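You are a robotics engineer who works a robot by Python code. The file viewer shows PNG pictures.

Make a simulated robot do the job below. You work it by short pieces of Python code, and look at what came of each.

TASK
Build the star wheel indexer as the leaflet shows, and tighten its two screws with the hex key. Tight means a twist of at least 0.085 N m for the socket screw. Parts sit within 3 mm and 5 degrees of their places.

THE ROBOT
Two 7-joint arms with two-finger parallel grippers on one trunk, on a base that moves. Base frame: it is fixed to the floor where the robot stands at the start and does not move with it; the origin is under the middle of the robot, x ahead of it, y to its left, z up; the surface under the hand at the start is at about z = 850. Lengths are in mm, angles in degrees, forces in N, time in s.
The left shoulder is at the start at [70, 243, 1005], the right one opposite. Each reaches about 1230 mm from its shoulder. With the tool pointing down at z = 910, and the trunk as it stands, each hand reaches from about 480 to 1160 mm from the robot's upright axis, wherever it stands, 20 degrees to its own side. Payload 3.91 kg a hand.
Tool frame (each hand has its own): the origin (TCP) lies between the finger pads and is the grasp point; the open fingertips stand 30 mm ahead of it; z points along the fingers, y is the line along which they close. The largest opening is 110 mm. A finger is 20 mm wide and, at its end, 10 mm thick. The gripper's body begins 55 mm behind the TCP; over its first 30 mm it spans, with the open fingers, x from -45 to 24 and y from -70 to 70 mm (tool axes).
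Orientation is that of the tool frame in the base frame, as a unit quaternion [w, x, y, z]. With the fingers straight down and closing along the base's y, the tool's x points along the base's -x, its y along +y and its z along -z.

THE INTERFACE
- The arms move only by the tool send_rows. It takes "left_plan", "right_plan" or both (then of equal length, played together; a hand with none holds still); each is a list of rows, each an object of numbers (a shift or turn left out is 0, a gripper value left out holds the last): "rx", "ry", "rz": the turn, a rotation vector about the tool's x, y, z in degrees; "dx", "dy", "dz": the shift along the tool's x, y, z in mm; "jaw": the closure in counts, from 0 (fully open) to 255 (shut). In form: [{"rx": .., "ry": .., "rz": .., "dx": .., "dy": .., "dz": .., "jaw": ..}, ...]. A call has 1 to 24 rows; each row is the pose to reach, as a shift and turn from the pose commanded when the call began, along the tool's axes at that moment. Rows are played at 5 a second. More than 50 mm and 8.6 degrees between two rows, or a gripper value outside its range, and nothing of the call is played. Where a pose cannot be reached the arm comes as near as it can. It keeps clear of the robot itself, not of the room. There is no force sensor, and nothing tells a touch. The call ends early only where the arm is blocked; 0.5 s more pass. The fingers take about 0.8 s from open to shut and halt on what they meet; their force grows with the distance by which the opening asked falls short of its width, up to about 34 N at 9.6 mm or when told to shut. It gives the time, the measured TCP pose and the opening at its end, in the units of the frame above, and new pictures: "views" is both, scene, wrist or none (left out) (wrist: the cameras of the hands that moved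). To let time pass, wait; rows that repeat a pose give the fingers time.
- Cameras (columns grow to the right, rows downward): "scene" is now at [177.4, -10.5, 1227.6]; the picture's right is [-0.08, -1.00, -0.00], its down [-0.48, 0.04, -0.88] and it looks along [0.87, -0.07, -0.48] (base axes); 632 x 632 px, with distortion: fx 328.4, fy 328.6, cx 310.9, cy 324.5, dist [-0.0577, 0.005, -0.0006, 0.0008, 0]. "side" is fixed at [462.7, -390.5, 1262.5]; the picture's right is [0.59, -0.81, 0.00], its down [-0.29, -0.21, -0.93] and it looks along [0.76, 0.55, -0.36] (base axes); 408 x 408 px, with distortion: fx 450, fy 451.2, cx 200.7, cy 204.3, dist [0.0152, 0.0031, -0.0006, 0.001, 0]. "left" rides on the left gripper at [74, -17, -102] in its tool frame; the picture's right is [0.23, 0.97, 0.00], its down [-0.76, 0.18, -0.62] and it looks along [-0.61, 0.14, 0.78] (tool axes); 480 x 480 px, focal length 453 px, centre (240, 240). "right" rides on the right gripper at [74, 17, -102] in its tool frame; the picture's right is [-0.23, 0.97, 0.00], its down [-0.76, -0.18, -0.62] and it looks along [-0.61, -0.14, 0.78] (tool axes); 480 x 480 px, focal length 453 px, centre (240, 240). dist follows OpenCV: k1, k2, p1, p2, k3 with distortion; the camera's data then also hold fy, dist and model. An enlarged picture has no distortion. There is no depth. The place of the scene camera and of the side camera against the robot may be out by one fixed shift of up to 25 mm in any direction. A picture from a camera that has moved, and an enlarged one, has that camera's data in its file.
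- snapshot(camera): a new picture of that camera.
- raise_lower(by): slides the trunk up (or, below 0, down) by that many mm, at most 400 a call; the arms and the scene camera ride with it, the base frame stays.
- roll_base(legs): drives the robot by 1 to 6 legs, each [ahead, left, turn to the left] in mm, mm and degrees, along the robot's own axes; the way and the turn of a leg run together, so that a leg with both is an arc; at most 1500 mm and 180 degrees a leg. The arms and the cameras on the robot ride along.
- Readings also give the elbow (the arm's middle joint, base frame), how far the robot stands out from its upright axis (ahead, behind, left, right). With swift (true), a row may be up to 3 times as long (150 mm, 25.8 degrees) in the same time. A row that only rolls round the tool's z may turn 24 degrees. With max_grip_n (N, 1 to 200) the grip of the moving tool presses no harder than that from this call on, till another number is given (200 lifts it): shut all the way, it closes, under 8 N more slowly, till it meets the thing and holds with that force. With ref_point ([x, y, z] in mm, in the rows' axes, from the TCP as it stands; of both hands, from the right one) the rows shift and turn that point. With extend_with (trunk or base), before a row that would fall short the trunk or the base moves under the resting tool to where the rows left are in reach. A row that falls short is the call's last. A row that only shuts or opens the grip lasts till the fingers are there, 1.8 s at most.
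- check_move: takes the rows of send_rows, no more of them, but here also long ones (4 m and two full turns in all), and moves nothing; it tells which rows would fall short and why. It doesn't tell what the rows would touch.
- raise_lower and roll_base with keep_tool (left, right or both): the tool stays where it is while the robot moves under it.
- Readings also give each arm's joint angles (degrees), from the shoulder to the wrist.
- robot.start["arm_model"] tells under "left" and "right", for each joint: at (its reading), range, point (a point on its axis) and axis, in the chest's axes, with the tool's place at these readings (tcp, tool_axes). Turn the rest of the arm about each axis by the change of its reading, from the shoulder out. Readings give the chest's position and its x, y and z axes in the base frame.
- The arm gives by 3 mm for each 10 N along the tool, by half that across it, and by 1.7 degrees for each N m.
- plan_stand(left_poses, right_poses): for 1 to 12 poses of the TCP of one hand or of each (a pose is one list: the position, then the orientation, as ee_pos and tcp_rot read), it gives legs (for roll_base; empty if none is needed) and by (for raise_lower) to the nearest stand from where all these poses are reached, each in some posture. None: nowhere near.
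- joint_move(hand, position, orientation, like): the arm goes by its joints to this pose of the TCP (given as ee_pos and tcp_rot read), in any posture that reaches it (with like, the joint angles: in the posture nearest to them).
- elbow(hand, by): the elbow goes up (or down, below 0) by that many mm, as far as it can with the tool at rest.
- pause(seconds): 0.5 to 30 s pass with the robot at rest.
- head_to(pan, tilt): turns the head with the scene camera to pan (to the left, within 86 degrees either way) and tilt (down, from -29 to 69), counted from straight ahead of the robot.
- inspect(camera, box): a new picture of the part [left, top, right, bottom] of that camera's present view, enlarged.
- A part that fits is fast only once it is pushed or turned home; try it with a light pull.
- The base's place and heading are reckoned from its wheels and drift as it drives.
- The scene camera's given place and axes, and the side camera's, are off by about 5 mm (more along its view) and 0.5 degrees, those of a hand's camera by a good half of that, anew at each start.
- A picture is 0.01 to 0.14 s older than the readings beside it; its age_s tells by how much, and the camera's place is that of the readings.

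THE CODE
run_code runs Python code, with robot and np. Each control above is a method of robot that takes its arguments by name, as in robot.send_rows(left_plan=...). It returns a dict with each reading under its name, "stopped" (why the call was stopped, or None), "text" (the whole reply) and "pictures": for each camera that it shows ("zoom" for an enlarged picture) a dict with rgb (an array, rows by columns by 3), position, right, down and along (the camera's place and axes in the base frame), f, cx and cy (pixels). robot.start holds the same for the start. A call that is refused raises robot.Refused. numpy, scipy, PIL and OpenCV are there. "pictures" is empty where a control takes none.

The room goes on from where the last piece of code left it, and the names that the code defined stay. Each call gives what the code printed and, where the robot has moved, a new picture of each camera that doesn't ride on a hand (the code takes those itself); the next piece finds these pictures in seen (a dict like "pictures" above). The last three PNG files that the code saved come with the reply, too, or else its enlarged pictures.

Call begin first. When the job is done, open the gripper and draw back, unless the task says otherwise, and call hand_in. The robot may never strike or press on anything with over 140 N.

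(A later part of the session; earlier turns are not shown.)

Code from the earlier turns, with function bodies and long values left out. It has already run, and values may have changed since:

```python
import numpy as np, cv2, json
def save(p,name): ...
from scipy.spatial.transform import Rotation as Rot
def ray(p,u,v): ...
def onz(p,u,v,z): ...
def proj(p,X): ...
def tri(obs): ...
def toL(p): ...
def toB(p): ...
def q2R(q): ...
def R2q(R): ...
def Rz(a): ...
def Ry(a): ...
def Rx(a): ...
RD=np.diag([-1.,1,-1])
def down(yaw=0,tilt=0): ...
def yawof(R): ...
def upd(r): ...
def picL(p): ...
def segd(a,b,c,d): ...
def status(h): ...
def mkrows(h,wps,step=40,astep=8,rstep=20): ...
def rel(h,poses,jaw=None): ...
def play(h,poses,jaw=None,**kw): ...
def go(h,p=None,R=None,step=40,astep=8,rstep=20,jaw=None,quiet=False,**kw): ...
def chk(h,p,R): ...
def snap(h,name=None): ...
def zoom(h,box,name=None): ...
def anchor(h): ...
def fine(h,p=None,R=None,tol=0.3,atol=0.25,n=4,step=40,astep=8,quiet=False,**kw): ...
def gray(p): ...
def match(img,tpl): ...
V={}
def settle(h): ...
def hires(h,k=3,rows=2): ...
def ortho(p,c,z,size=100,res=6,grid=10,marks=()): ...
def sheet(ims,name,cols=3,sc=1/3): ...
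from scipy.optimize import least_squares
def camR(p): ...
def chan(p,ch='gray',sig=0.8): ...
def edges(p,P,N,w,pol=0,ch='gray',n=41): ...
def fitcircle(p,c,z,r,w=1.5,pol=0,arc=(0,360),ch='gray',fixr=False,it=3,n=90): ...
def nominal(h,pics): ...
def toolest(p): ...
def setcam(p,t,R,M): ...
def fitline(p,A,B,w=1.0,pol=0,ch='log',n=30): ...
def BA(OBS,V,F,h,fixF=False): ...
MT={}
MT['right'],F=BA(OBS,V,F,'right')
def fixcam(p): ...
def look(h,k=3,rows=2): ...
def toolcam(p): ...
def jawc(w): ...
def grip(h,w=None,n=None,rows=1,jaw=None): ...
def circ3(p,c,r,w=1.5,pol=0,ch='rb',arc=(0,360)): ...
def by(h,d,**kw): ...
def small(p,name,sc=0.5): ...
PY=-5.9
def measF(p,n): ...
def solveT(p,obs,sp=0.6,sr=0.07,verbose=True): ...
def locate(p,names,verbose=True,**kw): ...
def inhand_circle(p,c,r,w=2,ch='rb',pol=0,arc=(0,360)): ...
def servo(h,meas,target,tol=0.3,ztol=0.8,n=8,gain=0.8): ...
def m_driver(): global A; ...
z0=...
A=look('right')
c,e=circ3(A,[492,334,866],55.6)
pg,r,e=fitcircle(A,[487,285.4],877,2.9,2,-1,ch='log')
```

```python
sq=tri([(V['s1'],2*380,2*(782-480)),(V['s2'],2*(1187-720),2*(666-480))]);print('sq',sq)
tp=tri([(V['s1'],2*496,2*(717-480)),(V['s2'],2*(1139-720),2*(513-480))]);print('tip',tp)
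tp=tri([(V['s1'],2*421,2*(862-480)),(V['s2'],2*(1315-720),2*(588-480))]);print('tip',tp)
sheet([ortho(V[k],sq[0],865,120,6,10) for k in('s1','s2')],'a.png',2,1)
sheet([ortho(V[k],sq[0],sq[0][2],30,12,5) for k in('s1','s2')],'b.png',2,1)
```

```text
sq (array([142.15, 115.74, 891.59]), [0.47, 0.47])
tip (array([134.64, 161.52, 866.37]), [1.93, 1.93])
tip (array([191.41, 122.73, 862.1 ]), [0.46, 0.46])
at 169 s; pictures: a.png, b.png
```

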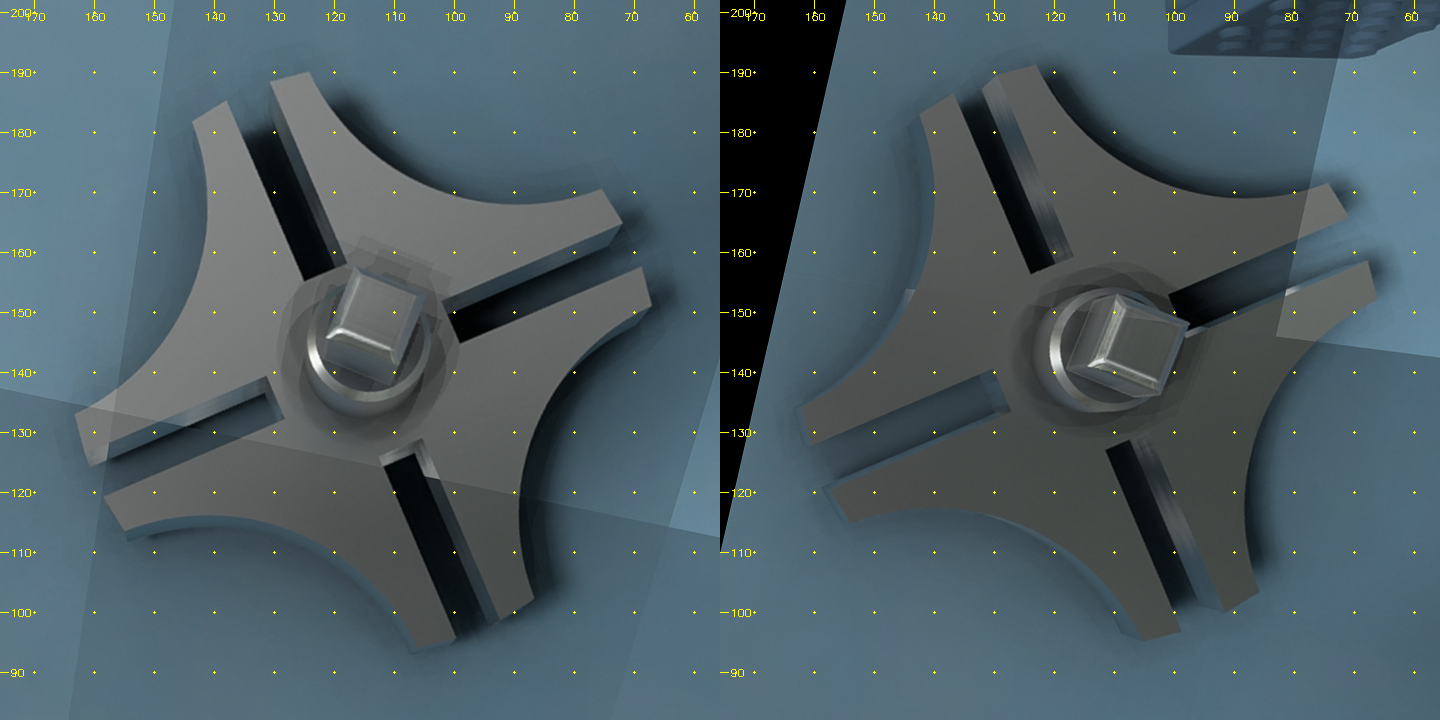

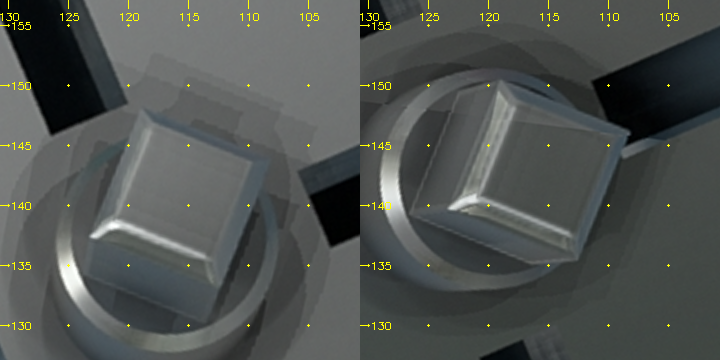

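```python
def arcpts(c,r,a0,a1,n,sign=1):
    a=np.radians(np.linspace(a0,a1,n)); N=np.stack([np.cos(a),np.sin(a)],1); return np.array(c)+r*N,sign*N
def linepts(a,b,n,nrm):
    return np.array(a,float)+(np.array(b,float)-a)*np.linspace(0,1,n)[:,None],np.tile(np.array(nrm,float),(n,1))
def rot2(PN,a): R=Rz(a)[:2,:2]; return PN[0]@R.T,PN[1]@R.T
def cat(L): return np.concatenate([l[0] for l in L]),np.concatenate([l[1] for l in L])
def fitshape(p,model,pose,ws=(3,1.5,0.8,0.6),ch='log',away=True,fixz=False,pol=0,mask=None,up=None):
    """pose=(x,y,z,angle); outward normals; uses edges facing away from the camera"""
    P2,N2=model; x=np.array(pose,float); o=p['position']
    for w in ws:
        R=Rz(x[3]); P=np.c_[P2,0*P2[:,0]]@R.T+x[:3]; N=np.c_[N2,0*N2[:,0]]@R.T
        m=(np.sum(N*(P-o),1)>0) if away else np.ones(len(P),bool)
        if mask is not None: m&=mask(P)
        E,s=edges(p,P[m],N[m],w,pol,ch); k=s>0.2*np.percentile(s,70); E=E[k]; idx=np.where(m)[0][k]
        def f(y):
            z=x[2] if fixz else y[2]
            Q=o+(E-o)*(z-o[2])/(x[2]-o[2]); R=Rz(y[3])[:2,:2]
            return np.r_[np.sum((Q[:,:2]-y[:2]-P2[idx]@R.T)*(N2[idx]@R.T),1),(y[2]-x[2])*(1 if fixz else 0.01)]
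        y=least_squares(f,x,loss='cauchy',f_scale=max(0.1,w/6)).x; res=f(y); x=y
    return x,(round(float(np.median(np.abs(res))),3),int((np.abs(res)<0.2).sum()),len(res))
for k in('s1','s2'):
    for a in (-21.6,68.4,158.4,248.4):
        c=np.array([142.5,114.5,0])+Rz(a)@[69.7,0,0]; cc,r,e=fitcircle(V[k],c,865,38,2,0,(a+180-35,a+180+35),'log',n=40); print(k,a,cc,r,e,np.linalg.norm(cc[:2]-[142.5,114.5]).round(2),(np.linalg.norm(cc[:2]-[142.5,114.5])-r).round(2))
q=cat([arcpts([69.7,0],38.2,145,215,24,-1),rot2(linepts([19,3.9],[47,3.9],12,[0,-1]),45),rot2(linepts([19,-3.9],[47,-3.9],12,[0,1]),45),arcpts([0,0],49.7,33.5,39,4),arcpts([0,0],49.7,51,56.5,4)])
STAR=cat([rot2(q,a) for a in(0,90,180,270)])
for k in('s1','s2'): print(fitshape(V[k],STAR,[142.5,114.5,865,-21.6]))
go('right',[142.5,114.5,975],down(-21.8,0)); grip('right',36)
go('right',[142.5,114.5,930],step=15); A=look('right'); x,e=fitshape(A,STAR,[142.5,114.5,865,-21.6]); print(x,e,x[:3]-A['T'][0],yawof(A['T'][1])); small(A,'a.png')
```

```text
s1 -21.6 [206.19  89.4  865.  ] 38.15 0.025 68.46 30.31
s1 68.4 [167.77 179.26 865.  ] 38.1 0.028 69.51 31.41
s1 158.4 [ 83.76 140.25 865.  ] 32.56 0.086 64.13 31.57
s1 248.4 [116.26  50.8  865.  ] 38.46 0.065 68.9 30.44
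s2 -21.6 [207.53  88.11 865.  ] 38.43 0.022 70.18 31.75
s2 68.4 [169.09 175.89 865.  ] 35.97 0.083 66.91 30.94
s2 158.4 [ 79.1  140.07 865.  ] 38.4 0.028 68.37 29.97
s2 248.4 [117.46  50.1  865.  ] 38.24 0.026 69.1 30.86
(array([143.57, 114.73, 860.12, -21.87]), (0.042, 120, 120))
(array([143.61, 112.58, 860.16, -22.05]), (0.033, 94, 96))
right p [140.63 115.87 974.4 ] yaw -21.7 z [ 0.  0. -1.] | meas-cmd [-1.87  1.37 -0.6 ] [ 0.02 -0.11  0.12] | w 109.7 J [94.7, 45.5, -124.5, 136.2, -111.9, 66.4, -64.4] elb [ 126. -336. 1382.] clr 237 t 171.2 
right width 36.0 
right p [141.6  113.26 930.3 ] yaw -21.7 z [ 0.  0. -1.] | meas-cmd [-0.9  -1.24  0.3 ] [0.   0.   0.12] | w 36.0 J [90.6, 44.5, -125.6, 133.4, -116.0, 64.9, -64.1] elb [ 128. -331. 1354.] clr 234 t 173.1 
[144.35 112.74 860.42 -21.9 ] (0.037, 97, 97) [  2.59  -0.98 -70.15] -21.664203489705265
at 174 s; pictures: scene, side, a.png
```

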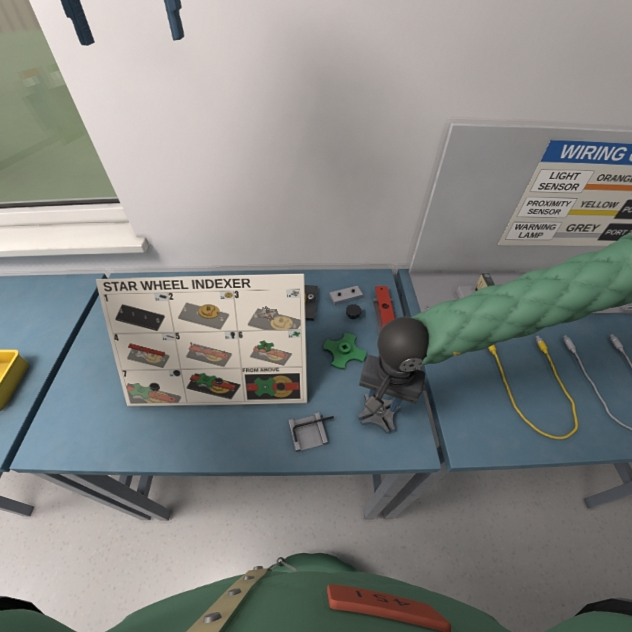

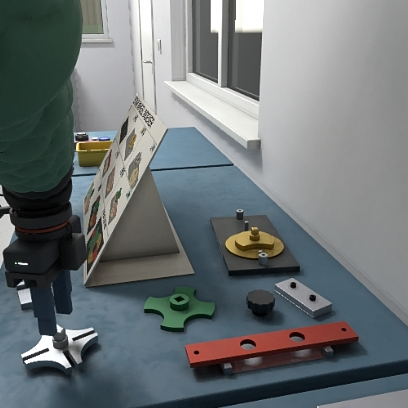

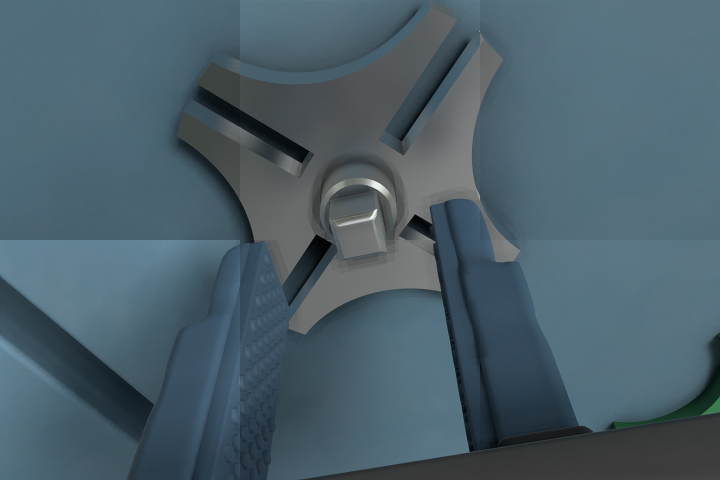

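```python
by('right',[2.6,-1,-26],step=10); A=look('right'); x,e=fitshape(A,STAR,[144.3,112.7,860.4,-21.9]); print(x,e,x[:3]-A['T'][0],yawof(A['T'][1])); small(A,'a.png')
Zs=zoom('side',[25,305,93,373],'b.png')
```

```text
right p [144.44 114.57 905.4 ] yaw -21.7 z [-0.  0. -1.] | meas-cmd [-0.66  1.07  1.4 ] [0.11 0.02 0.12] | w 36.0 J [90.0, 43.7, -127.0, 132.1, -117.3, 63.4, -63.8] elb [ 138. -330. 1334.] clr 232 t 174.8 
[144.66 113.4  862.45 -21.92] (0.036, 81, 88) [  0.26  -0.4  -42.89] -21.70260387524382
at 175 s; pictures: scene, side, a.png, b.png
```

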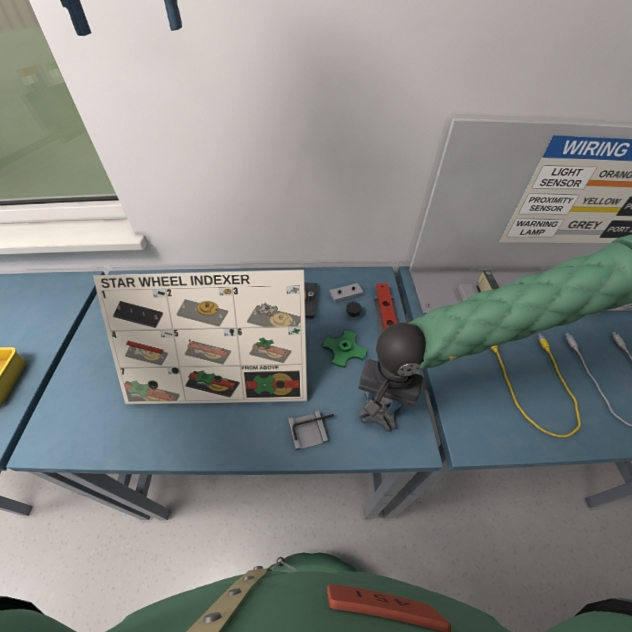

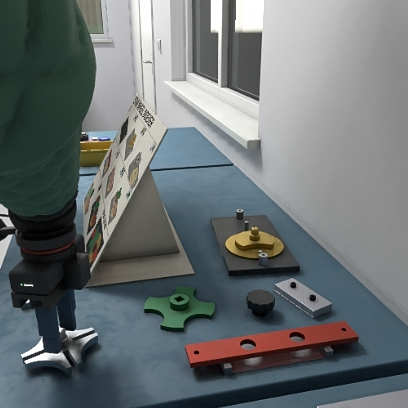

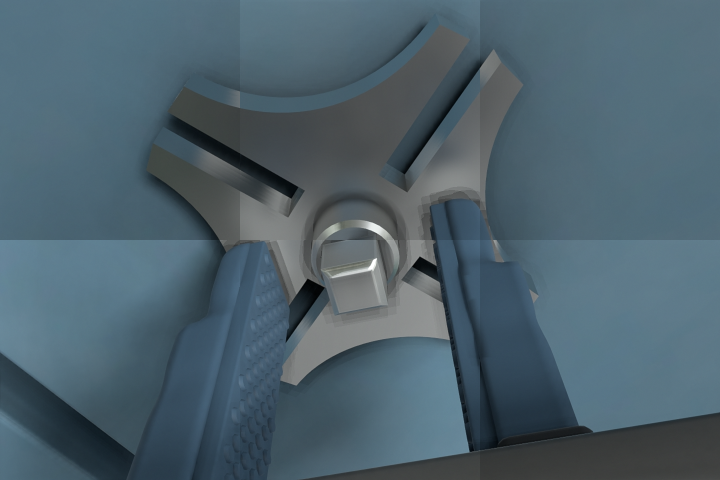

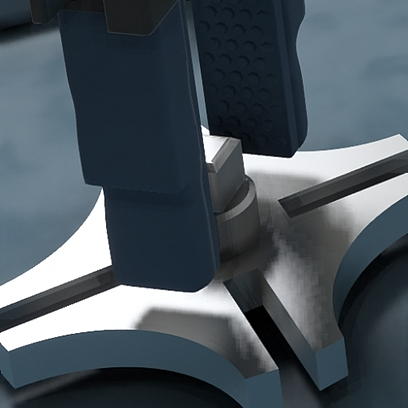

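```python
by('right',[0,0,2.0])
grip('right',13,n=15); grip('right',0,n=200,rows=3)
by('right',[0,0,15],step=8)
by('right',[0,0,75],step=20)
A=look('right')
RF=np.diag([-1.,1,-1])
def handcam(p):
    """picture with camera in a frame fixed to the hand: X ahead(-x tool), Y=+y tool, Z up, origin TCP"""
    q={k:v for k,v in p.items() if k not in('raw',)}; return setcam(q,np.zeros(3),RD,MT[p['hand']])
HS,e=fitshape(handcam(A),STAR,[0,0,-44,0]); print(HS,e)
small(A,'a.png'); Zs=zoom('side',[5,250,105,350],'b.png')
```

```text
right p [144.87 113.48 906.7 ] yaw -21.7 z [-0.  0. -1.] | meas-cmd [-0.23 -0.02  0.7 ] [0.11 0.02 0.12] | w 36.0 J [90.2, 43.7, -126.9, 132.3, -117.2, 63.5, -63.8] elb [ 134. -328. 1338.] clr 233 t 175.8 
right width 19.7 
right width 19.7 
right p [144.97 115.04 921.2 ] yaw -21.7 z [ 0.  0. -1.] | meas-cmd [-0.13  1.54  0.2 ] [0.   0.   0.12] | w 11.8 J [91.3, 44.1, -126.2, 133.2, -115.7, 64.4, -64.1] elb [ 132. -330. 1350.] clr 230 t 179.4 
right p [145.62 114.15 996.8 ] yaw -21.7 z [ 0.  0. -1.] | meas-cmd [0.52 0.65 0.8 ] [0.   0.   0.12] | w 11.8 J [97.9, 46.3, -123.2, 137.3, -107.7, 67.6, -65.8] elb [ 118. -342. 1392.] clr 240 t 180.6 
[  0.13  -0.47 -47.89  -0.09] (0.037, 69, 89)
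at 181 s; pictures: scene, side, a.png, b.png
```

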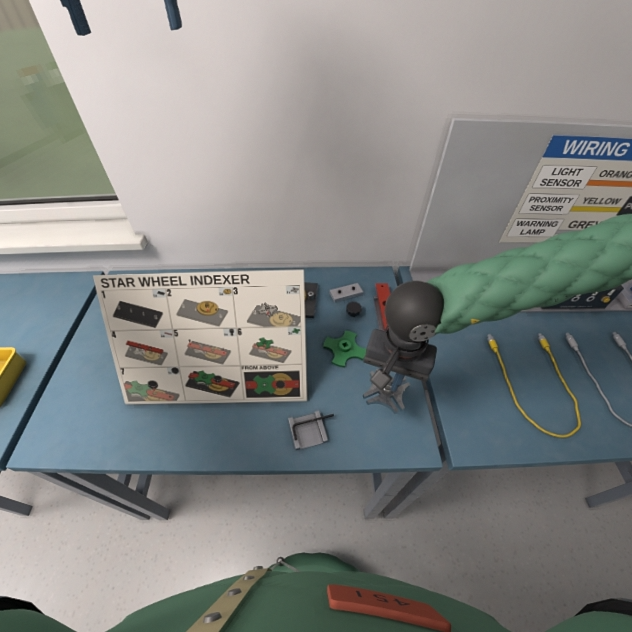

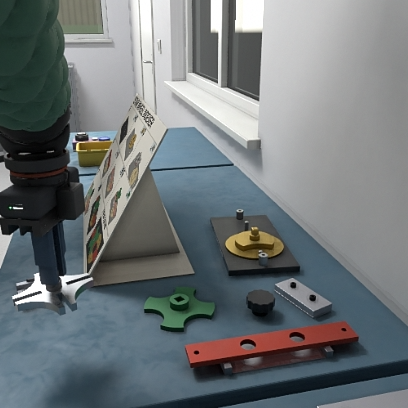

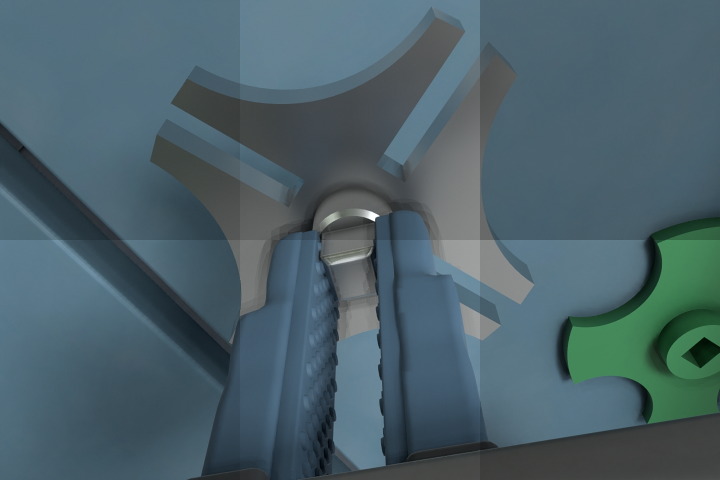

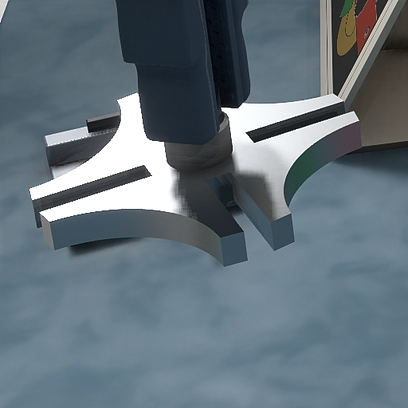

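```python
LOG=[]
_look=look
def look(h,k=3,rows=2):
    p=_look(h,k,rows); LOG.append(p)
    if len(LOG)>3:
        for key in [k_ for k_ in LOG[-4] if k_.startswith('_c')]: del LOG[-4][key]
    return p
Zp=zoom('side',[216,196,284,264],'c.png')
go('right',[480,130,1000],down(PY,0),step=35)
go('right',[499,403.4,990],step=35)
go('right',[499,403.4,960],step=10)
A=look('right'); small(A,'a.png'); HS,e=fitshape(handcam(A),STAR,[0,0,-47,0]); print(HS,e)
Zs=zoom('side',[216,186,284,254],'b.png')
for n in('postR','pinL','postL'): print(n,proj(Zp,F[n]))
```

```text
right p [482.94 132.05 998.  ] yaw -6.3 z [ 0. -0. -1.] | meas-cmd [ 2.94  2.05 -2.  ] [-0.07 -0.14 -0.4 ] | w 11.8 J [96.2, 32.7, -116.6, 93.8, -86.8, 66.2, -115.0] elb [ 194. -241. 1397.] clr 245 t 183.6 
right p [500.4  402.53 991.2 ] yaw -5.8 z [-0. -0. -1.] | meas-cmd [ 1.4  -0.87  1.2 ] [-0.04  0.11  0.11] | w 11.8 J [92.0, 7.7, -112.0, 76.4, -83.2, 69.1, -107.5] elb [ 267.  -16. 1364.] clr 173 t 185.8 
right p [499.65 403.07 960.5 ] yaw -5.8 z [ 0. -0. -1.] | meas-cmd [ 0.65 -0.33  0.5 ] [-0.11 -0.04  0.11] | w 11.8 J [90.1, 7.1, -113.2, 75.3, -84.3, 67.3, -107.6] elb [ 268.   -9. 1348.] clr 155 t 187.6 
[  0.11  -0.44 -47.72  -0.02] (0.04, 93, 96)
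postR [340.04 373.41]
pinL [233.24 175.87]
postL [189.5  107.85]
at 188 s; pictures: scene, side, c.png, a.png, b.png
```

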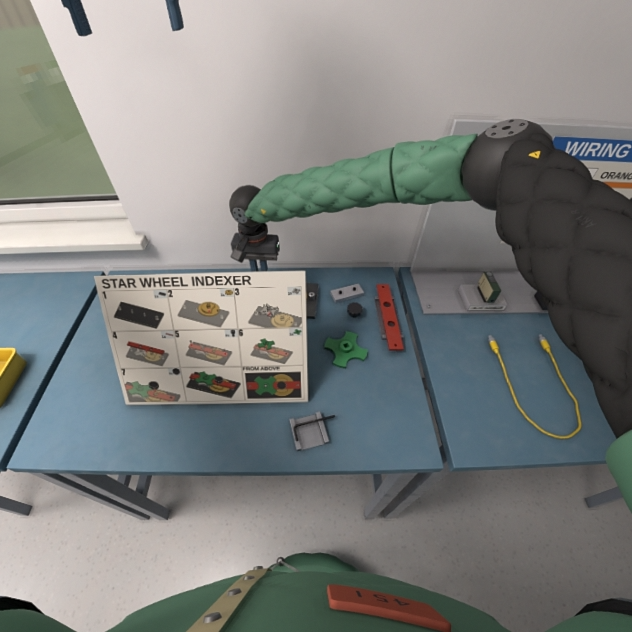

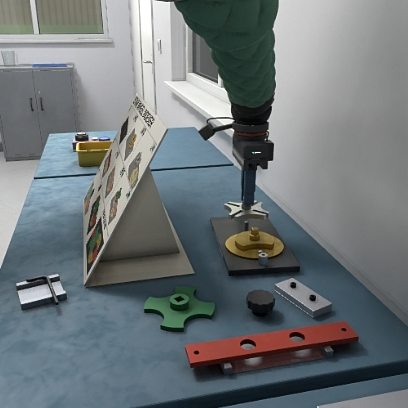

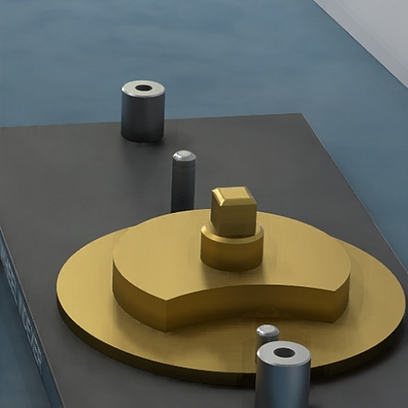

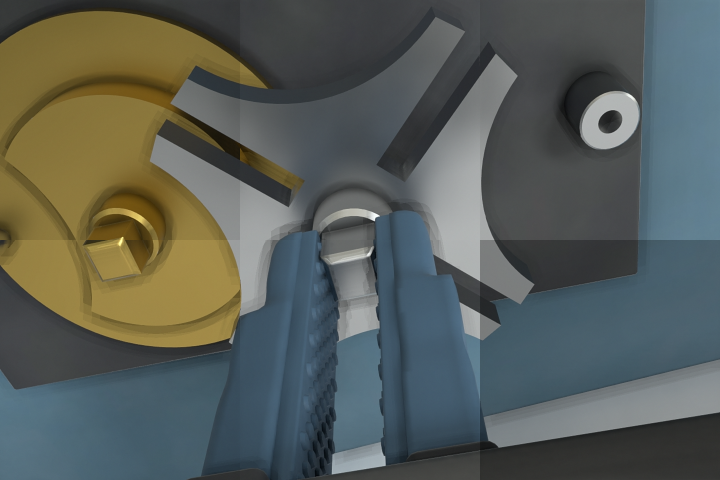

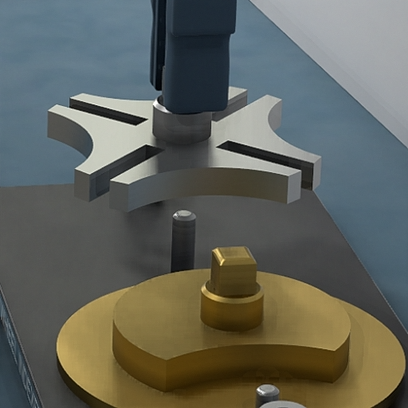

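```python
SIDE0=(Zp['position'].copy(),camR(Zp))
def setside(p,x):
    p['position']=SIDE0[0]+x[:3]; p['right'],p['down'],p['along']=(Rot.from_rotvec(x[3:],degrees=True).as_matrix()@SIDE0[1]).T; return p
sobs=[(F['postR'],(284,353.3)),(F['pinL'],(184.5,158.5)),(F['postL'],(144,88.8))]
def fitside(sobs,Z):
    f=lambda x:np.concatenate([x[:3]/15,x[3:]/0.6]+[(proj(setside(Z,x),X)-uv)/0.5 for X,uv in sobs])
    s=least_squares(f,np.zeros(6)); print(s.x,f(s.x)[6:]*0.5); return s.x
SX=fitside(sobs,Zp)
sobs=[(F[n],proj(Zp,measF(Zp,n)[0])) for n in('postR','postL')]+[sobs[1]]; print(sobs)
SX=fitside(sobs,Zp)
def szoom(box,name=None): return setside(zoom('side',box,name),SX)
setside(Zs,SX)
def fitdisc(p,c=None,r=56.0,z=865.3): 
    c=F['pinR'] if c is None else c
    return fitcircle(p,c,z,r,2.5,-1,ch='rb',n=180)
print('disc by side',fitdisc(Zp))
t,R=locate(A,['postL']); print(t, 'disc',fitdisc(A))
c=t+R@RD@HS[:3]; print('star by hand',c)
print('star by side',fitshape(Zs,STAR,[*c,PY],ws=(3,2,1.5,1),fixz=False))
o=A['position']
for s in (1,0.99,0.98,0.97):
    cc=o+(c-o)*s; print(s,cc,proj(Zs,cc),proj(Zs,cc+[0,0,10]))
im=cv2.resize(Zs['rgb'],None,fx=2.5,fy=2.5,interpolation=cv2.INTER_CUBIC)
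for s,col in((1,(255,0,0)),(0.98,(0,255,0))):
    P=np.c_[STAR[0]*s,0*STAR[0][:,0]]@Rz(PY).T+o+(c-o)*s
    for u,v in proj(Zs,P)*2.5-0.5: cv2.circle(im,(int(round(u)),int(round(v))),1,col,-1)
save(im[150:600,50:900],'a.png')
```

```text
[  8.56 -10.88   7.72  -0.63  -0.03  -0.24] [-0.05  0.26  0.18 -1.03 -0.13  0.77]
[(array([484.95, 264.85, 879.66]), array([284.35, 353.4 ])), (array([506.43, 472.88, 879.19]), array([143.59,  88.51])), (array([499.27, 403.43, 882.53]), (184.5, 158.5))]
[  7.28 -10.58   8.67  -0.69  -0.04  -0.32] [-0.02  0.29 -0.05  0.84  0.07 -1.12]
disc by side (array([492.63, 335.03, 865.3 ]), 57.57, 0.18)
   postL [ 1.56 -0.4   0.  ] (3.12, 0.017, 7.97, 0.041)
  corr [-1.44  0.43 -0.17  0.    0.01  0.01] res [ 0.03 -0.11]
[497.67 403.49 959.94] disc (array([492.18, 334.04, 865.3 ]), 56.7, 0.084)
star by hand [497.63 402.97 912.22]
star by side (array([499.18, 408.42, 910.69, -10.31]), (0.552, 16, 62))
1 [497.63 402.97 912.22] [184.06 139.63] [185.27 112.82]
0.99 [496.89 403.24 913.73] [181.97 135.49] [183.17 108.64]
0.98 [496.16 403.51 915.24] [179.87 131.35] [181.07 104.47]
0.97 [495.42 403.77 916.75] [177.78 127.2 ] [178.96 100.29]
at 188 s; pictures: a.png
```

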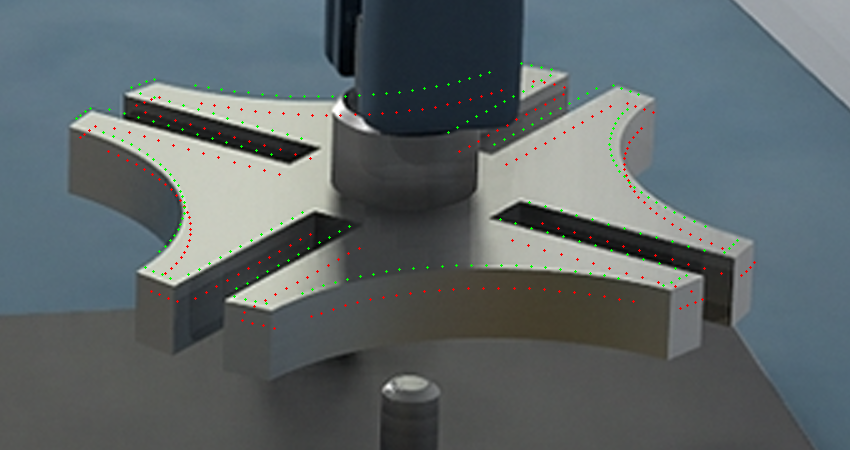

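```python
def cyl(p,c,r,z0,z1,w=2.0,ch='log',pol=0,n=12):
    """silhouette of an upright cylinder: returns (point on axis plane, lateral unit vector, radius, spread)"""
    c=np.array(c[:2],float); d=c-p['position'][:2]; d/=np.linalg.norm(d); l=np.array([d[1],-d[0],0])
    zs=np.linspace(z0,z1,n); C=np.c_[np.tile(c,(n,1)),zs]; out=[]
    for sg in(1,-1):
        E,s=edges(p,C+sg*r*l,np.tile(sg*l,(n,1)),w,pol,ch); out.append((E-C)@l)
    a,b=np.median(out[0]),np.median(out[1])
    return c+l[:2]*(a+b)/2,l[:2],round((a-b)/2,2),round(float(np.std(out[0])+np.std(out[1])),2)
def fuse(c,pt,l,hd):
    """move c along hd (xy) until it agrees with the side line (pt,l)"""
    c=np.array(c,float); hd=np.array(hd,float); k=((pt-c[:2])@l)/(hd[:2]@l); return c+hd*k
pp=cyl(Zp,F['pinL'],4,873,881); print('pin by side',pp,(pp[0]-F['pinL'][:2])@pp[1])
STAR=(STAR[0]*0.986,STAR[1])
def m_star():
    global A,Zs,ANG
    A=look('right'); H,e=fitshape(handcam(A),STAR,[-0.9,-0.2,-45.6,0],ws=(2,1,0.6)); t,R=locate(A,['postL'],verbose=False); c=t+R@RD@H[:3]; ANG=H[3]+yawof(R)
    Zs=szoom([216,190,284,258]); s=cyl(Zs,c,10,c[2]+3,c[2]+8,1.5)
    print('   inhand',H,e,'ang %.2f'%ANG,'side-hand %.2f'%((s[0]-c[:2])@s[1]),s[2:]); return c
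servo('right',m_star,[F['pinL'][0],F['pinL'][1],904],tol=0.4,n=5)
small(A,'a.png'); save(Zs,'b.png')
```

```text
pin by side (array([499.17, 403.47]), array([ 0.94, -0.33]), np.float64(3.97), 0.2) -0.09693456217647387
   inhand [ -0.96  -0.18 -45.6   -0.03] (0.04, 92, 97) ang -5.87 side-hand 0.17 (np.float64(9.99), 0.21)
0 at [496.52 403.36 914.36] err [  2.75   0.08 -10.36] cmd [499.  403.4 960. ]
   inhand [ -0.95  -0.18 -45.62  -0.03] (0.037, 93, 96) ang -5.79 side-hand -0.18 (np.float64(10.08), 0.21)
1 at [499.71 403.49 903.64] err [-0.44 -0.06  0.36] cmd [501.75 403.48 949.64]
   inhand [ -0.95  -0.18 -45.62  -0.03] (0.036, 93, 96) ang -5.79 side-hand -0.01 (np.float64(10.02), 0.3)
2 at [499.02 403.53 903.66] err [ 0.24 -0.1   0.34] cmd [501.39 403.43 949.64]
at 191 s; pictures: scene, side, a.png, b.png
```

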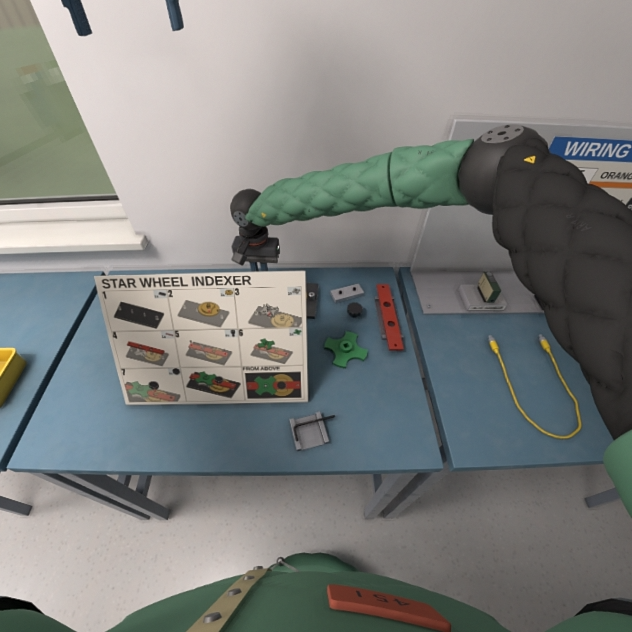

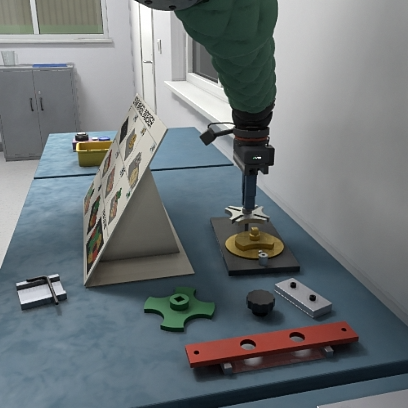

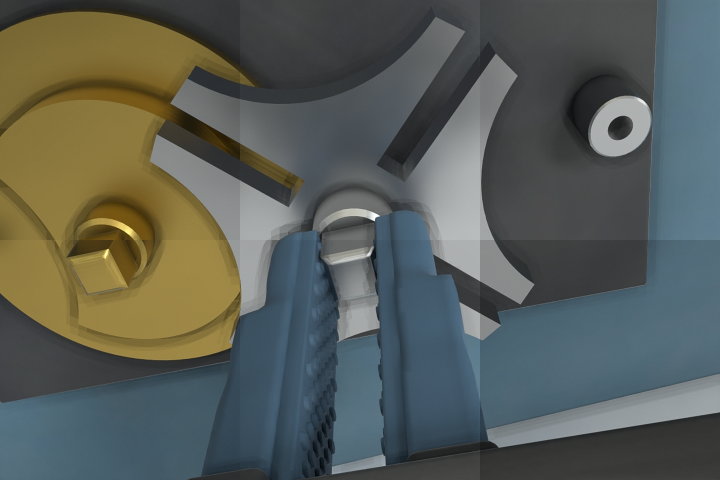

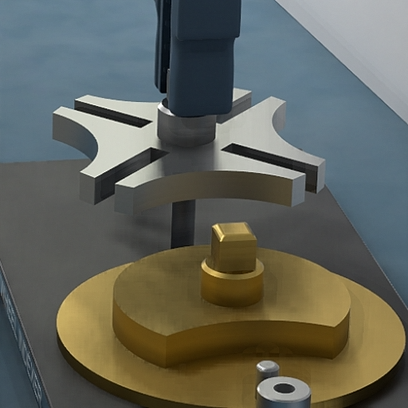

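```python
z0=903.7
for d in (4,3,3,3,3,3,3,3,2,2,1.5):
    by('right',[0,0,-d],step=2,quiet=True); z0-=d; c=m_star(); print(c,'lag',round(c[2]-z0,2))
    if c[2]-z0>2.2: break
    e=F['pinL']-c
    if np.linalg.norm(e[:2])>0.5 and c[2]>896: by('right',[e[0]*.8,e[1]*.8,0],quiet=True)
small(A,'a.png'); Zs=szoom([216,200,284,268],'b.png')
```

```text
inhand [ -0.97  -0.17 -45.55  -0.01] (0.042, 94, 96) ang -5.84 side-hand 0.43 (np.float64(10.06), 0.64)
[498.99 403.37 900.26] lag 0.56
   inhand [ -0.97  -0.18 -45.55  -0.  ] (0.043, 93, 96) ang -5.81 side-hand 0.22 (np.float64(10.04), 0.2)
[498.91 404.12 897.3 ] lag 0.6
   inhand [ -0.99  -0.17 -45.52   0.02] (0.039, 94, 96) ang -5.79 side-hand 0.23 (np.float64(10.08), 0.27)
[499.34 403.84 893.5 ] lag -0.2
   inhand [ -1.    -0.16 -45.52   0.02] (0.031, 93, 95) ang -5.73 side-hand 0.19 (np.float64(10.08), 0.26)
[499.37 403.43 890.39] lag -0.31
   inhand [ -0.99  -0.17 -45.53   0.03] (0.029, 94, 95) ang -5.79 side-hand 0.39 (np.float64(10.02), 0.31)
[499.26 403.58 887.5 ] lag -0.2
   inhand [ -0.99  -0.17 -45.52   0.03] (0.029, 94, 95) ang -5.77 side-hand 0.57 (np.float64(10.09), 0.78)
[499.07 403.45 885.81] lag 1.11
   inhand [ -0.98  -0.16 -45.54   0.05] (0.036, 95, 95) ang -5.73 side-hand 0.38 (np.float64(10.11), 0.9)
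[498.56 403.74 882.23] lag 0.53
   inhand [ -1.    -0.17 -45.5    0.04] (0.038, 94, 95) ang -5.73 side-hand 0.51 (np.float64(10.21), 0.97)
[499.   403.55 879.28] lag 0.58
   inhand [ -1.02  -0.17 -45.45   0.04] (0.042, 93, 95) ang -5.75 side-hand 0.30 (np.float64(10.04), 0.17)
[499.15 403.82 876.72] lag 0.02
   inhand [ -1.01  -0.17 -45.46   0.05] (0.042, 94, 95) ang -5.75 side-hand 0.19 (np.float64(10.07), 0.23)
[498.92 403.86 876.65] lag 1.95
   inhand [ -1.01  -0.17 -45.47   0.05] (0.039, 94, 95) ang -5.74 side-hand 0.19 (np.float64(10.08), 0.22)
[498.96 403.85 876.64] lag 3.44
at 204 s; pictures: scene, side, a.png, b.png
```

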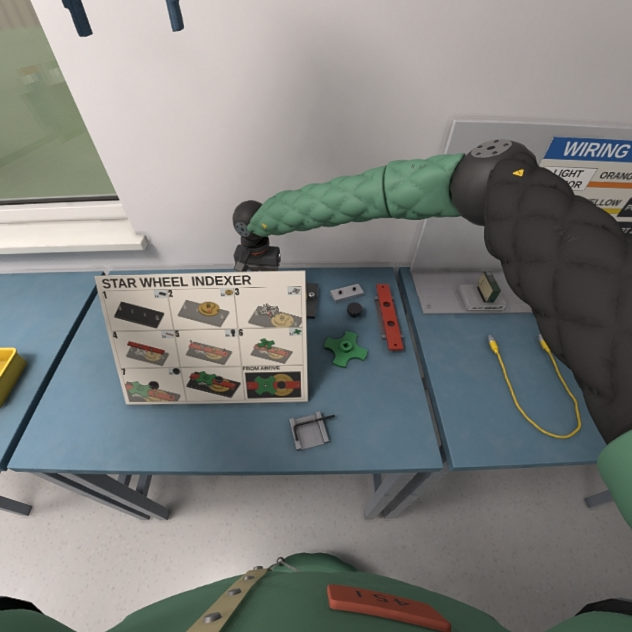

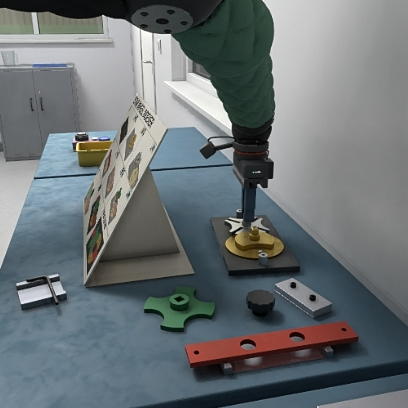

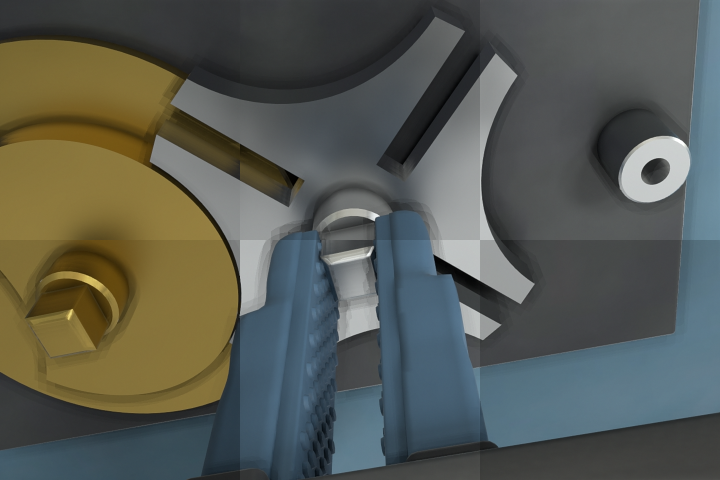

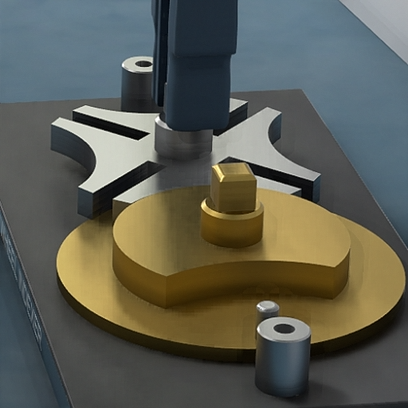

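```python
by('right',[0,0,3],step=2,quiet=True); grip('right',30,rows=3)
by('right',[0,0,50],step=15,quiet=True); grip('right',110)
go('right',[495,375,1075],down(PY,15)); V['c1']=look('right'); locate(V['c1'],['postR','postL'])
print(fitshape(V['c1'],STAR,[*F['pinL'][:2],876.6,PY]),fitdisc(V['c1']))
go('right',[480,100,1060],down(0,10),quiet=True)
go('right',[410,70,1060],down(0,15)); V['b1']=look('right')
go('right',[410,80,1050],down(-90,12)); V['b2']=look('right')
sheet([V[k] for k in('c1','b1','b2')],'a.png',2,0.5)
Zs=szoom([175,290,375,408],'b.png')
```

```text
right width 30.5 
right width 109.4 
right p [ 494.35  377.68 1074.6 ] yaw -5.7 z [-0.26  0.03 -0.97] | meas-cmd [-0.65  2.68 -0.4 ] [ 0.1  -0.03  0.15] | w 109.4 J [93.0, 10.5, -105.6, 73.7, -69.2, 82.1, -115.5] elb [ 264.  -43. 1382.] clr 238 t 209.4 
   postR [ 0.53 -0.15  0.  ] (3.09, 0.037, 8.02, 0.043)
   postL [0.43 0.13 0.  ] (3.04, 0.037, 8.02, 0.041)
  corr [-0.37 -0.04 -0.32  0.    0.01 -0.02] res [ 0.07 -0.21 -0.1   0.07]
(array([498.77, 403.49, 878.47,  -5.76]), (0.039, 141, 145)) (array([492.63, 333.87, 865.3 ]), 56.24, 0.049)
right p [ 410.31   70.47 1062.  ] yaw 0.2 z [-0.26  0.   -0.97] | meas-cmd [0.31 0.47 2.  ] [ 0.15 -0.09  0.15] | w 109.4 J [97.5, 41.2, -111.8, 99.5, -74.9, 80.8, -126.7] elb [ 151. -304. 1403.] clr 293 t 213.2 
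right p [ 408.92   80.19 1050.1 ] yaw -90.2 z [ 0.    0.21 -0.98] | meas-cmd [-1.08  0.19  0.1 ] [-0.07 -0.07 -0.17] | w 109.4 J [101.7, 45.6, -117.3, 107.0, -80.8, 59.3, -34.5] elb [ 119. -336. 1417.] clr 289 t 216.6
at 217 s; pictures: scene, side, a.png, b.png
```

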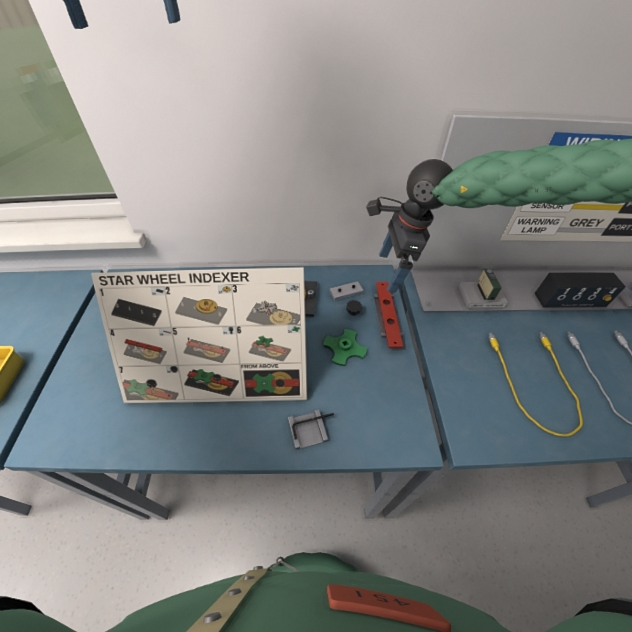

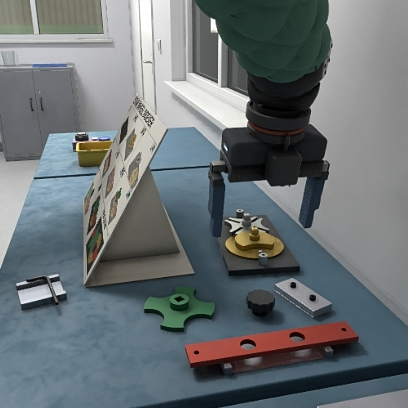

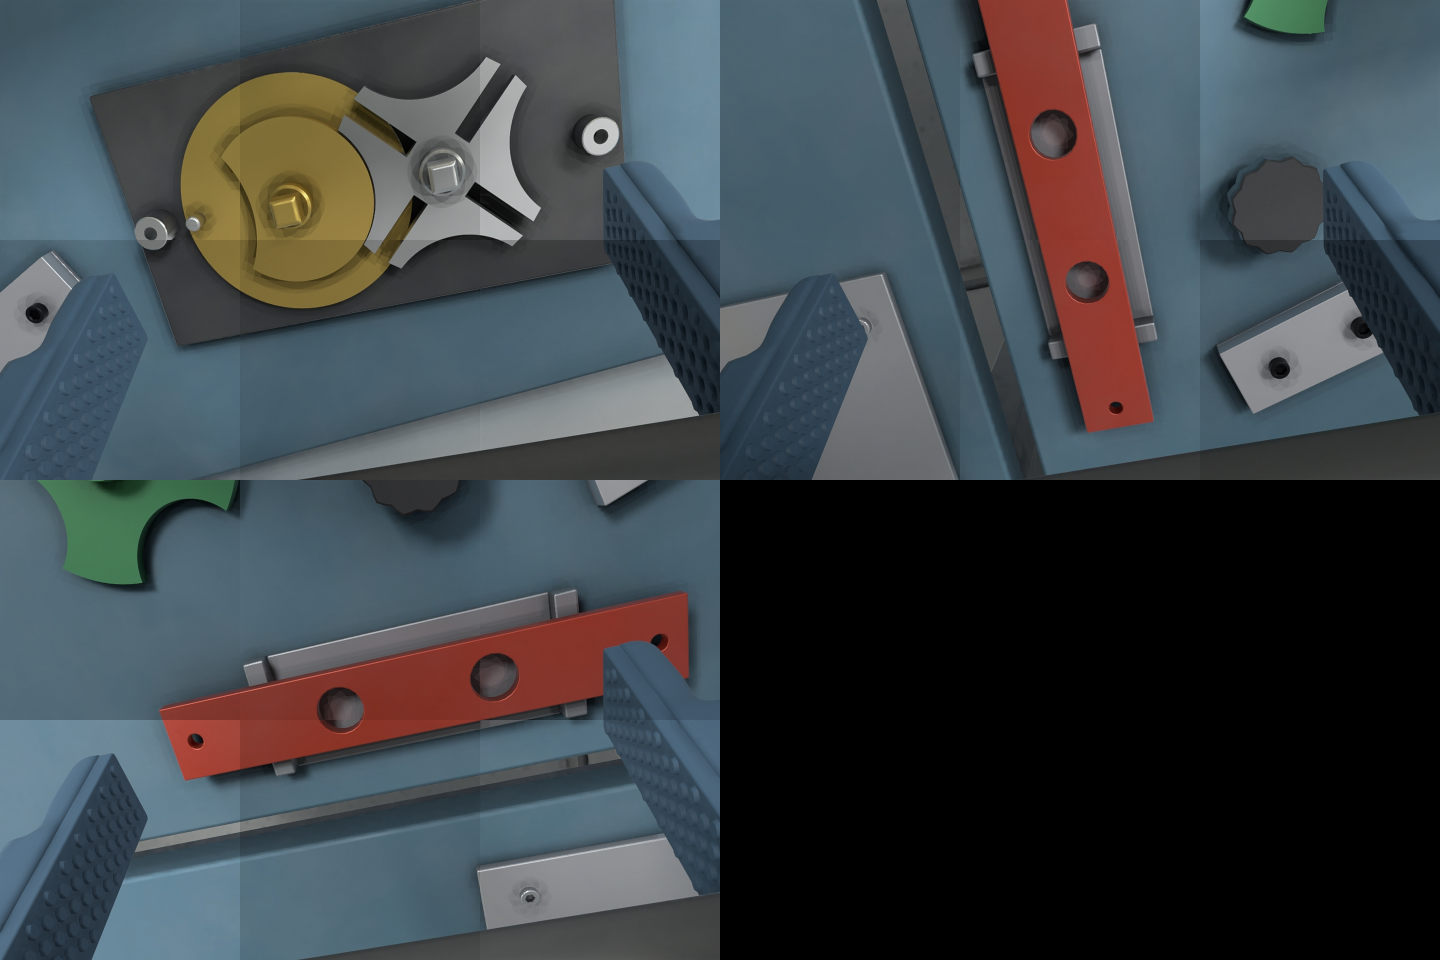

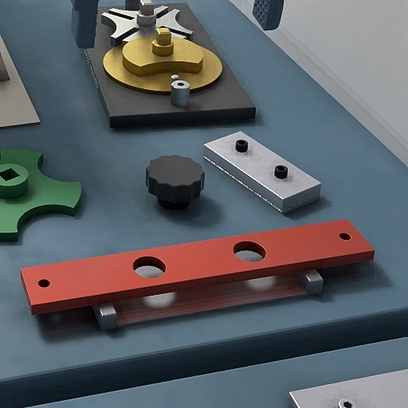

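```python
hs={}
hs['big1']=tri([(V['b1'],2*(1053-720),2*135),(V['b2'],2*341,2*(710-480))])
hs['big2']=tri([(V['b1'],2*(1087-720),2*282),(V['b2'],2*495,2*(677-480))])
hs['sm2']=tri([(V['b1'],2*(1116-720),2*408),(V['b2'],2*659,2*(641-480))])
hs['sm1']=tri([(V['g1'],2*(907-720),2*275),(V['b2'],2*196,2*(741-480))])
print(hs)
for k,ns in (('b1',['big1','big2','sm2']),('b2',['sm1','big1','big2','sm2']),('g1',['sm1','big1']),('s0',['big1','big2','sm2'])):
    for n in ns:
        print(k,n,fitcircle(V[k],hs[n][0],868,10.5 if 'big' in n else 3.3,2.5,+1,ch='rg' if 'big' in n else 'gray'))
sheet([ortho(V[k],[410,58],868,(250,70),4,10) for k in('b1','b2')],'a.png',2,1)
```

```text
{'big1': (array([386.59,  53.57, 868.58]), [0.18, 0.18]), 'big2': (array([455.57,  54.03, 868.88]), [0.19, 0.19]), 'sm2': (array([523.92,  54.93, 870.88]), [0.23, 0.23]), 'sm1': (array([316.71,  52.81, 866.64]), [0.23, 0.23])}
b1 big1 (array([386.43,  53.76, 868.  ]), 10.44, 0.079)
b1 big2 (array([455.99,  53.98, 868.  ]), 10.32, 0.15)
b1 sm2 (array([525.59,  54.46, 868.  ]), 3.63, 0.033)
b2 sm1 (array([316.91,  52.93, 868.  ]), 3.7, 0.042)
b2 big1 (array([386.33,  53.19, 868.  ]), 10.26, 0.134)
b2 big2 (array([455.49,  53.37, 868.  ]), 10.29, 0.115)
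b2 sm2 (array([524.91,  53.69, 868.  ]), 3.57, 0.073)
g1 sm1 (array([316.75,  53.44, 868.  ]), 3.64, 0.034)
g1 big1 (array([385.96,  54.17, 868.  ]), 10.42, 0.088)
s0 big1 (array([387.18,  53.46, 868.  ]), 10.41, 0.11)
s0 big2 (array([456.55,  53.91, 868.  ]), 10.42, 0.126)
s0 sm2 (array([526.19,  54.19, 868.  ]), 3.59, 0.059)
at 217 s; pictures: a.png
```

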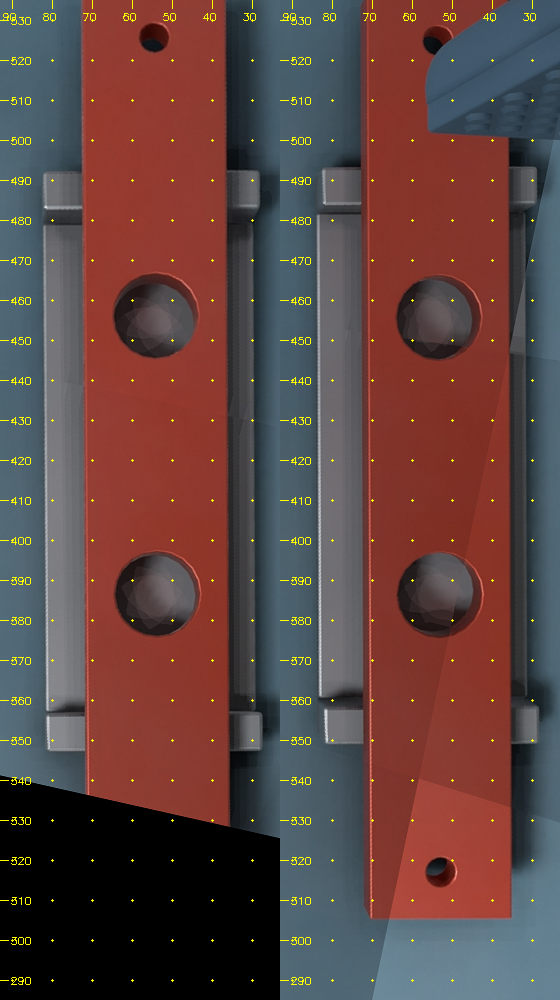

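```python
BR=cat([linepts([-110,18],[110,18],60,[0,1]),linepts([-110,-18],[110,-18],60,[0,-1]),arcpts([34.75,0],10.45,0,355,48,-1),arcpts([-34.75,0],10.45,0,355,48,-1),arcpts([104.3,0],3.6,0,345,24,-1),arcpts([-104.3,0],3.6,0,345,24,-1),linepts([115.5,-15],[115.5,15],10,[1,0]),linepts([-115.5,-15],[-115.5,15],10,[-1,0])])
for k in('b1','b2','s0'): print(fitshape(V[k],BR,[421.1,53.7,868,0.2],ws=(2,1,0.6),ch='rg',pol=-1))
go('right',[421.1,53.7,980],down(0.2,0),quiet=True); grip('right',60)
go('right',[421.1,53.7,920],step=15); A=look('right'); x,e=fitshape(A,BR,[421.1,53.7,868,0.2],ch='rg',pol=-1); print(x,e,x[:3]-A['T'][0],yawof(A['T'][1])); small(A,'a.png')
```

```text
(array([421.27,  54.07, 868.88,   0.26]), (0.107, 89, 116))
(array([420.94,  53.42, 868.35,   0.26]), (0.087, 97, 132))
(array([421.91,  54.13, 868.87,   0.26]), (0.064, 84, 106))
right width 60.0 
right p [420.6   55.67 920.8 ] yaw 0.3 z [-0. -0. -1.] | meas-cmd [-0.5   1.97  0.8 ] [-0.08  0.21  0.08] | w 60.0 J [93.0, 40.5, -120.5, 100.4, -93.6, 61.4, -120.5] elb [ 152. -299. 1359.] clr 257 t 222.4 
[422.67  53.24 866.75   0.21] (0.043, 82, 83) [  1.63  -2.46 -54.73] 0.2279477032291575
at 223 s; pictures: scene, side, a.png
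```

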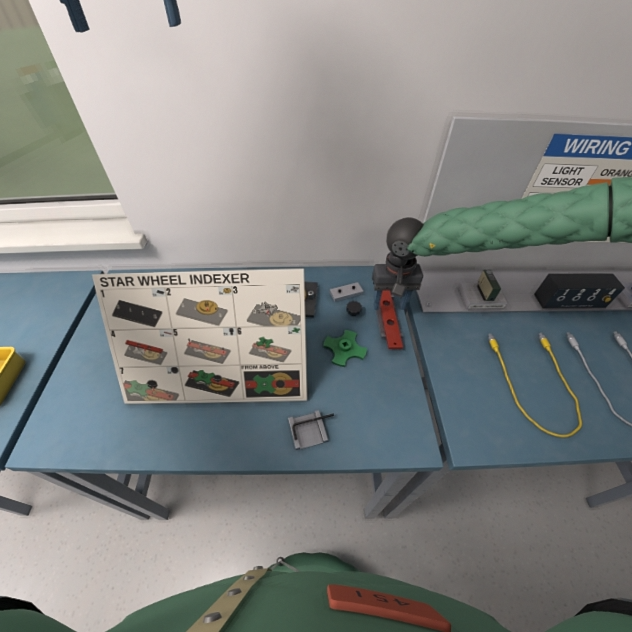

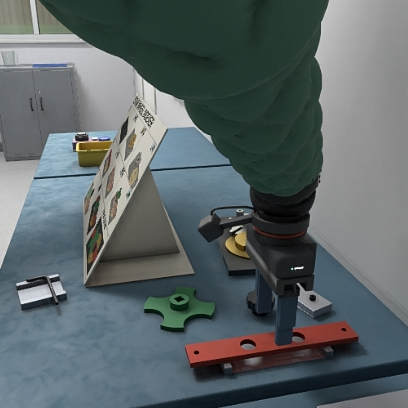

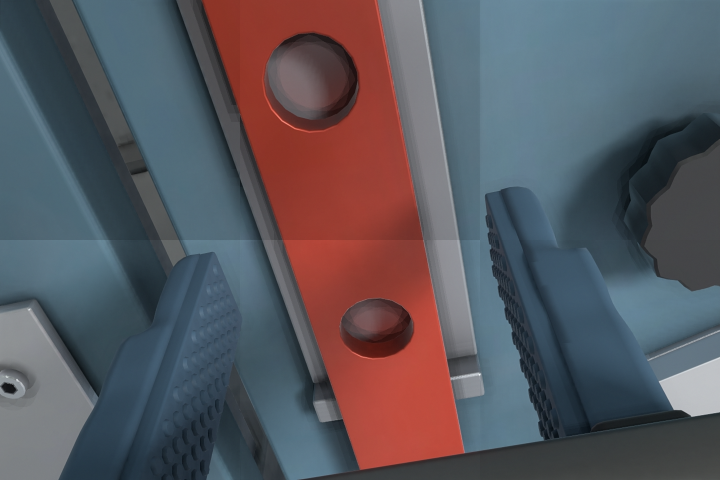

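```python
by('right',[1.0,-2.0,-29.5],step=10); grip('right',44)
A=look('right'); x,e=fitshape(A,BR,[422,53.5,867,0.2],ch='rg',pol=-1); print(x,e,x[:3]-A['T'][0],yawof(A['T'][1])); small(A,'a.png')
Zs=szoom([245,315,313,383],'b.png')
```

```text
right p [420.97  52.53 890.7 ] yaw 0.3 z [-0. -0. -1.] | meas-cmd [-1.13  0.83  0.2 ] [-0.08  0.21  0.08] | w 60.0 J [90.6, 39.9, -120.8, 98.6, -94.9, 59.8, -120.9] elb [ 158. -297. 1343.] clr 263 t 223.8 
right width 43.9 
[422.77  53.67 866.94   0.23] (0.05, 73, 75) [  0.68   0.51 -24.52] 0.24076554770474626
at 225 s; pictures: scene, side, a.png, b.png
```

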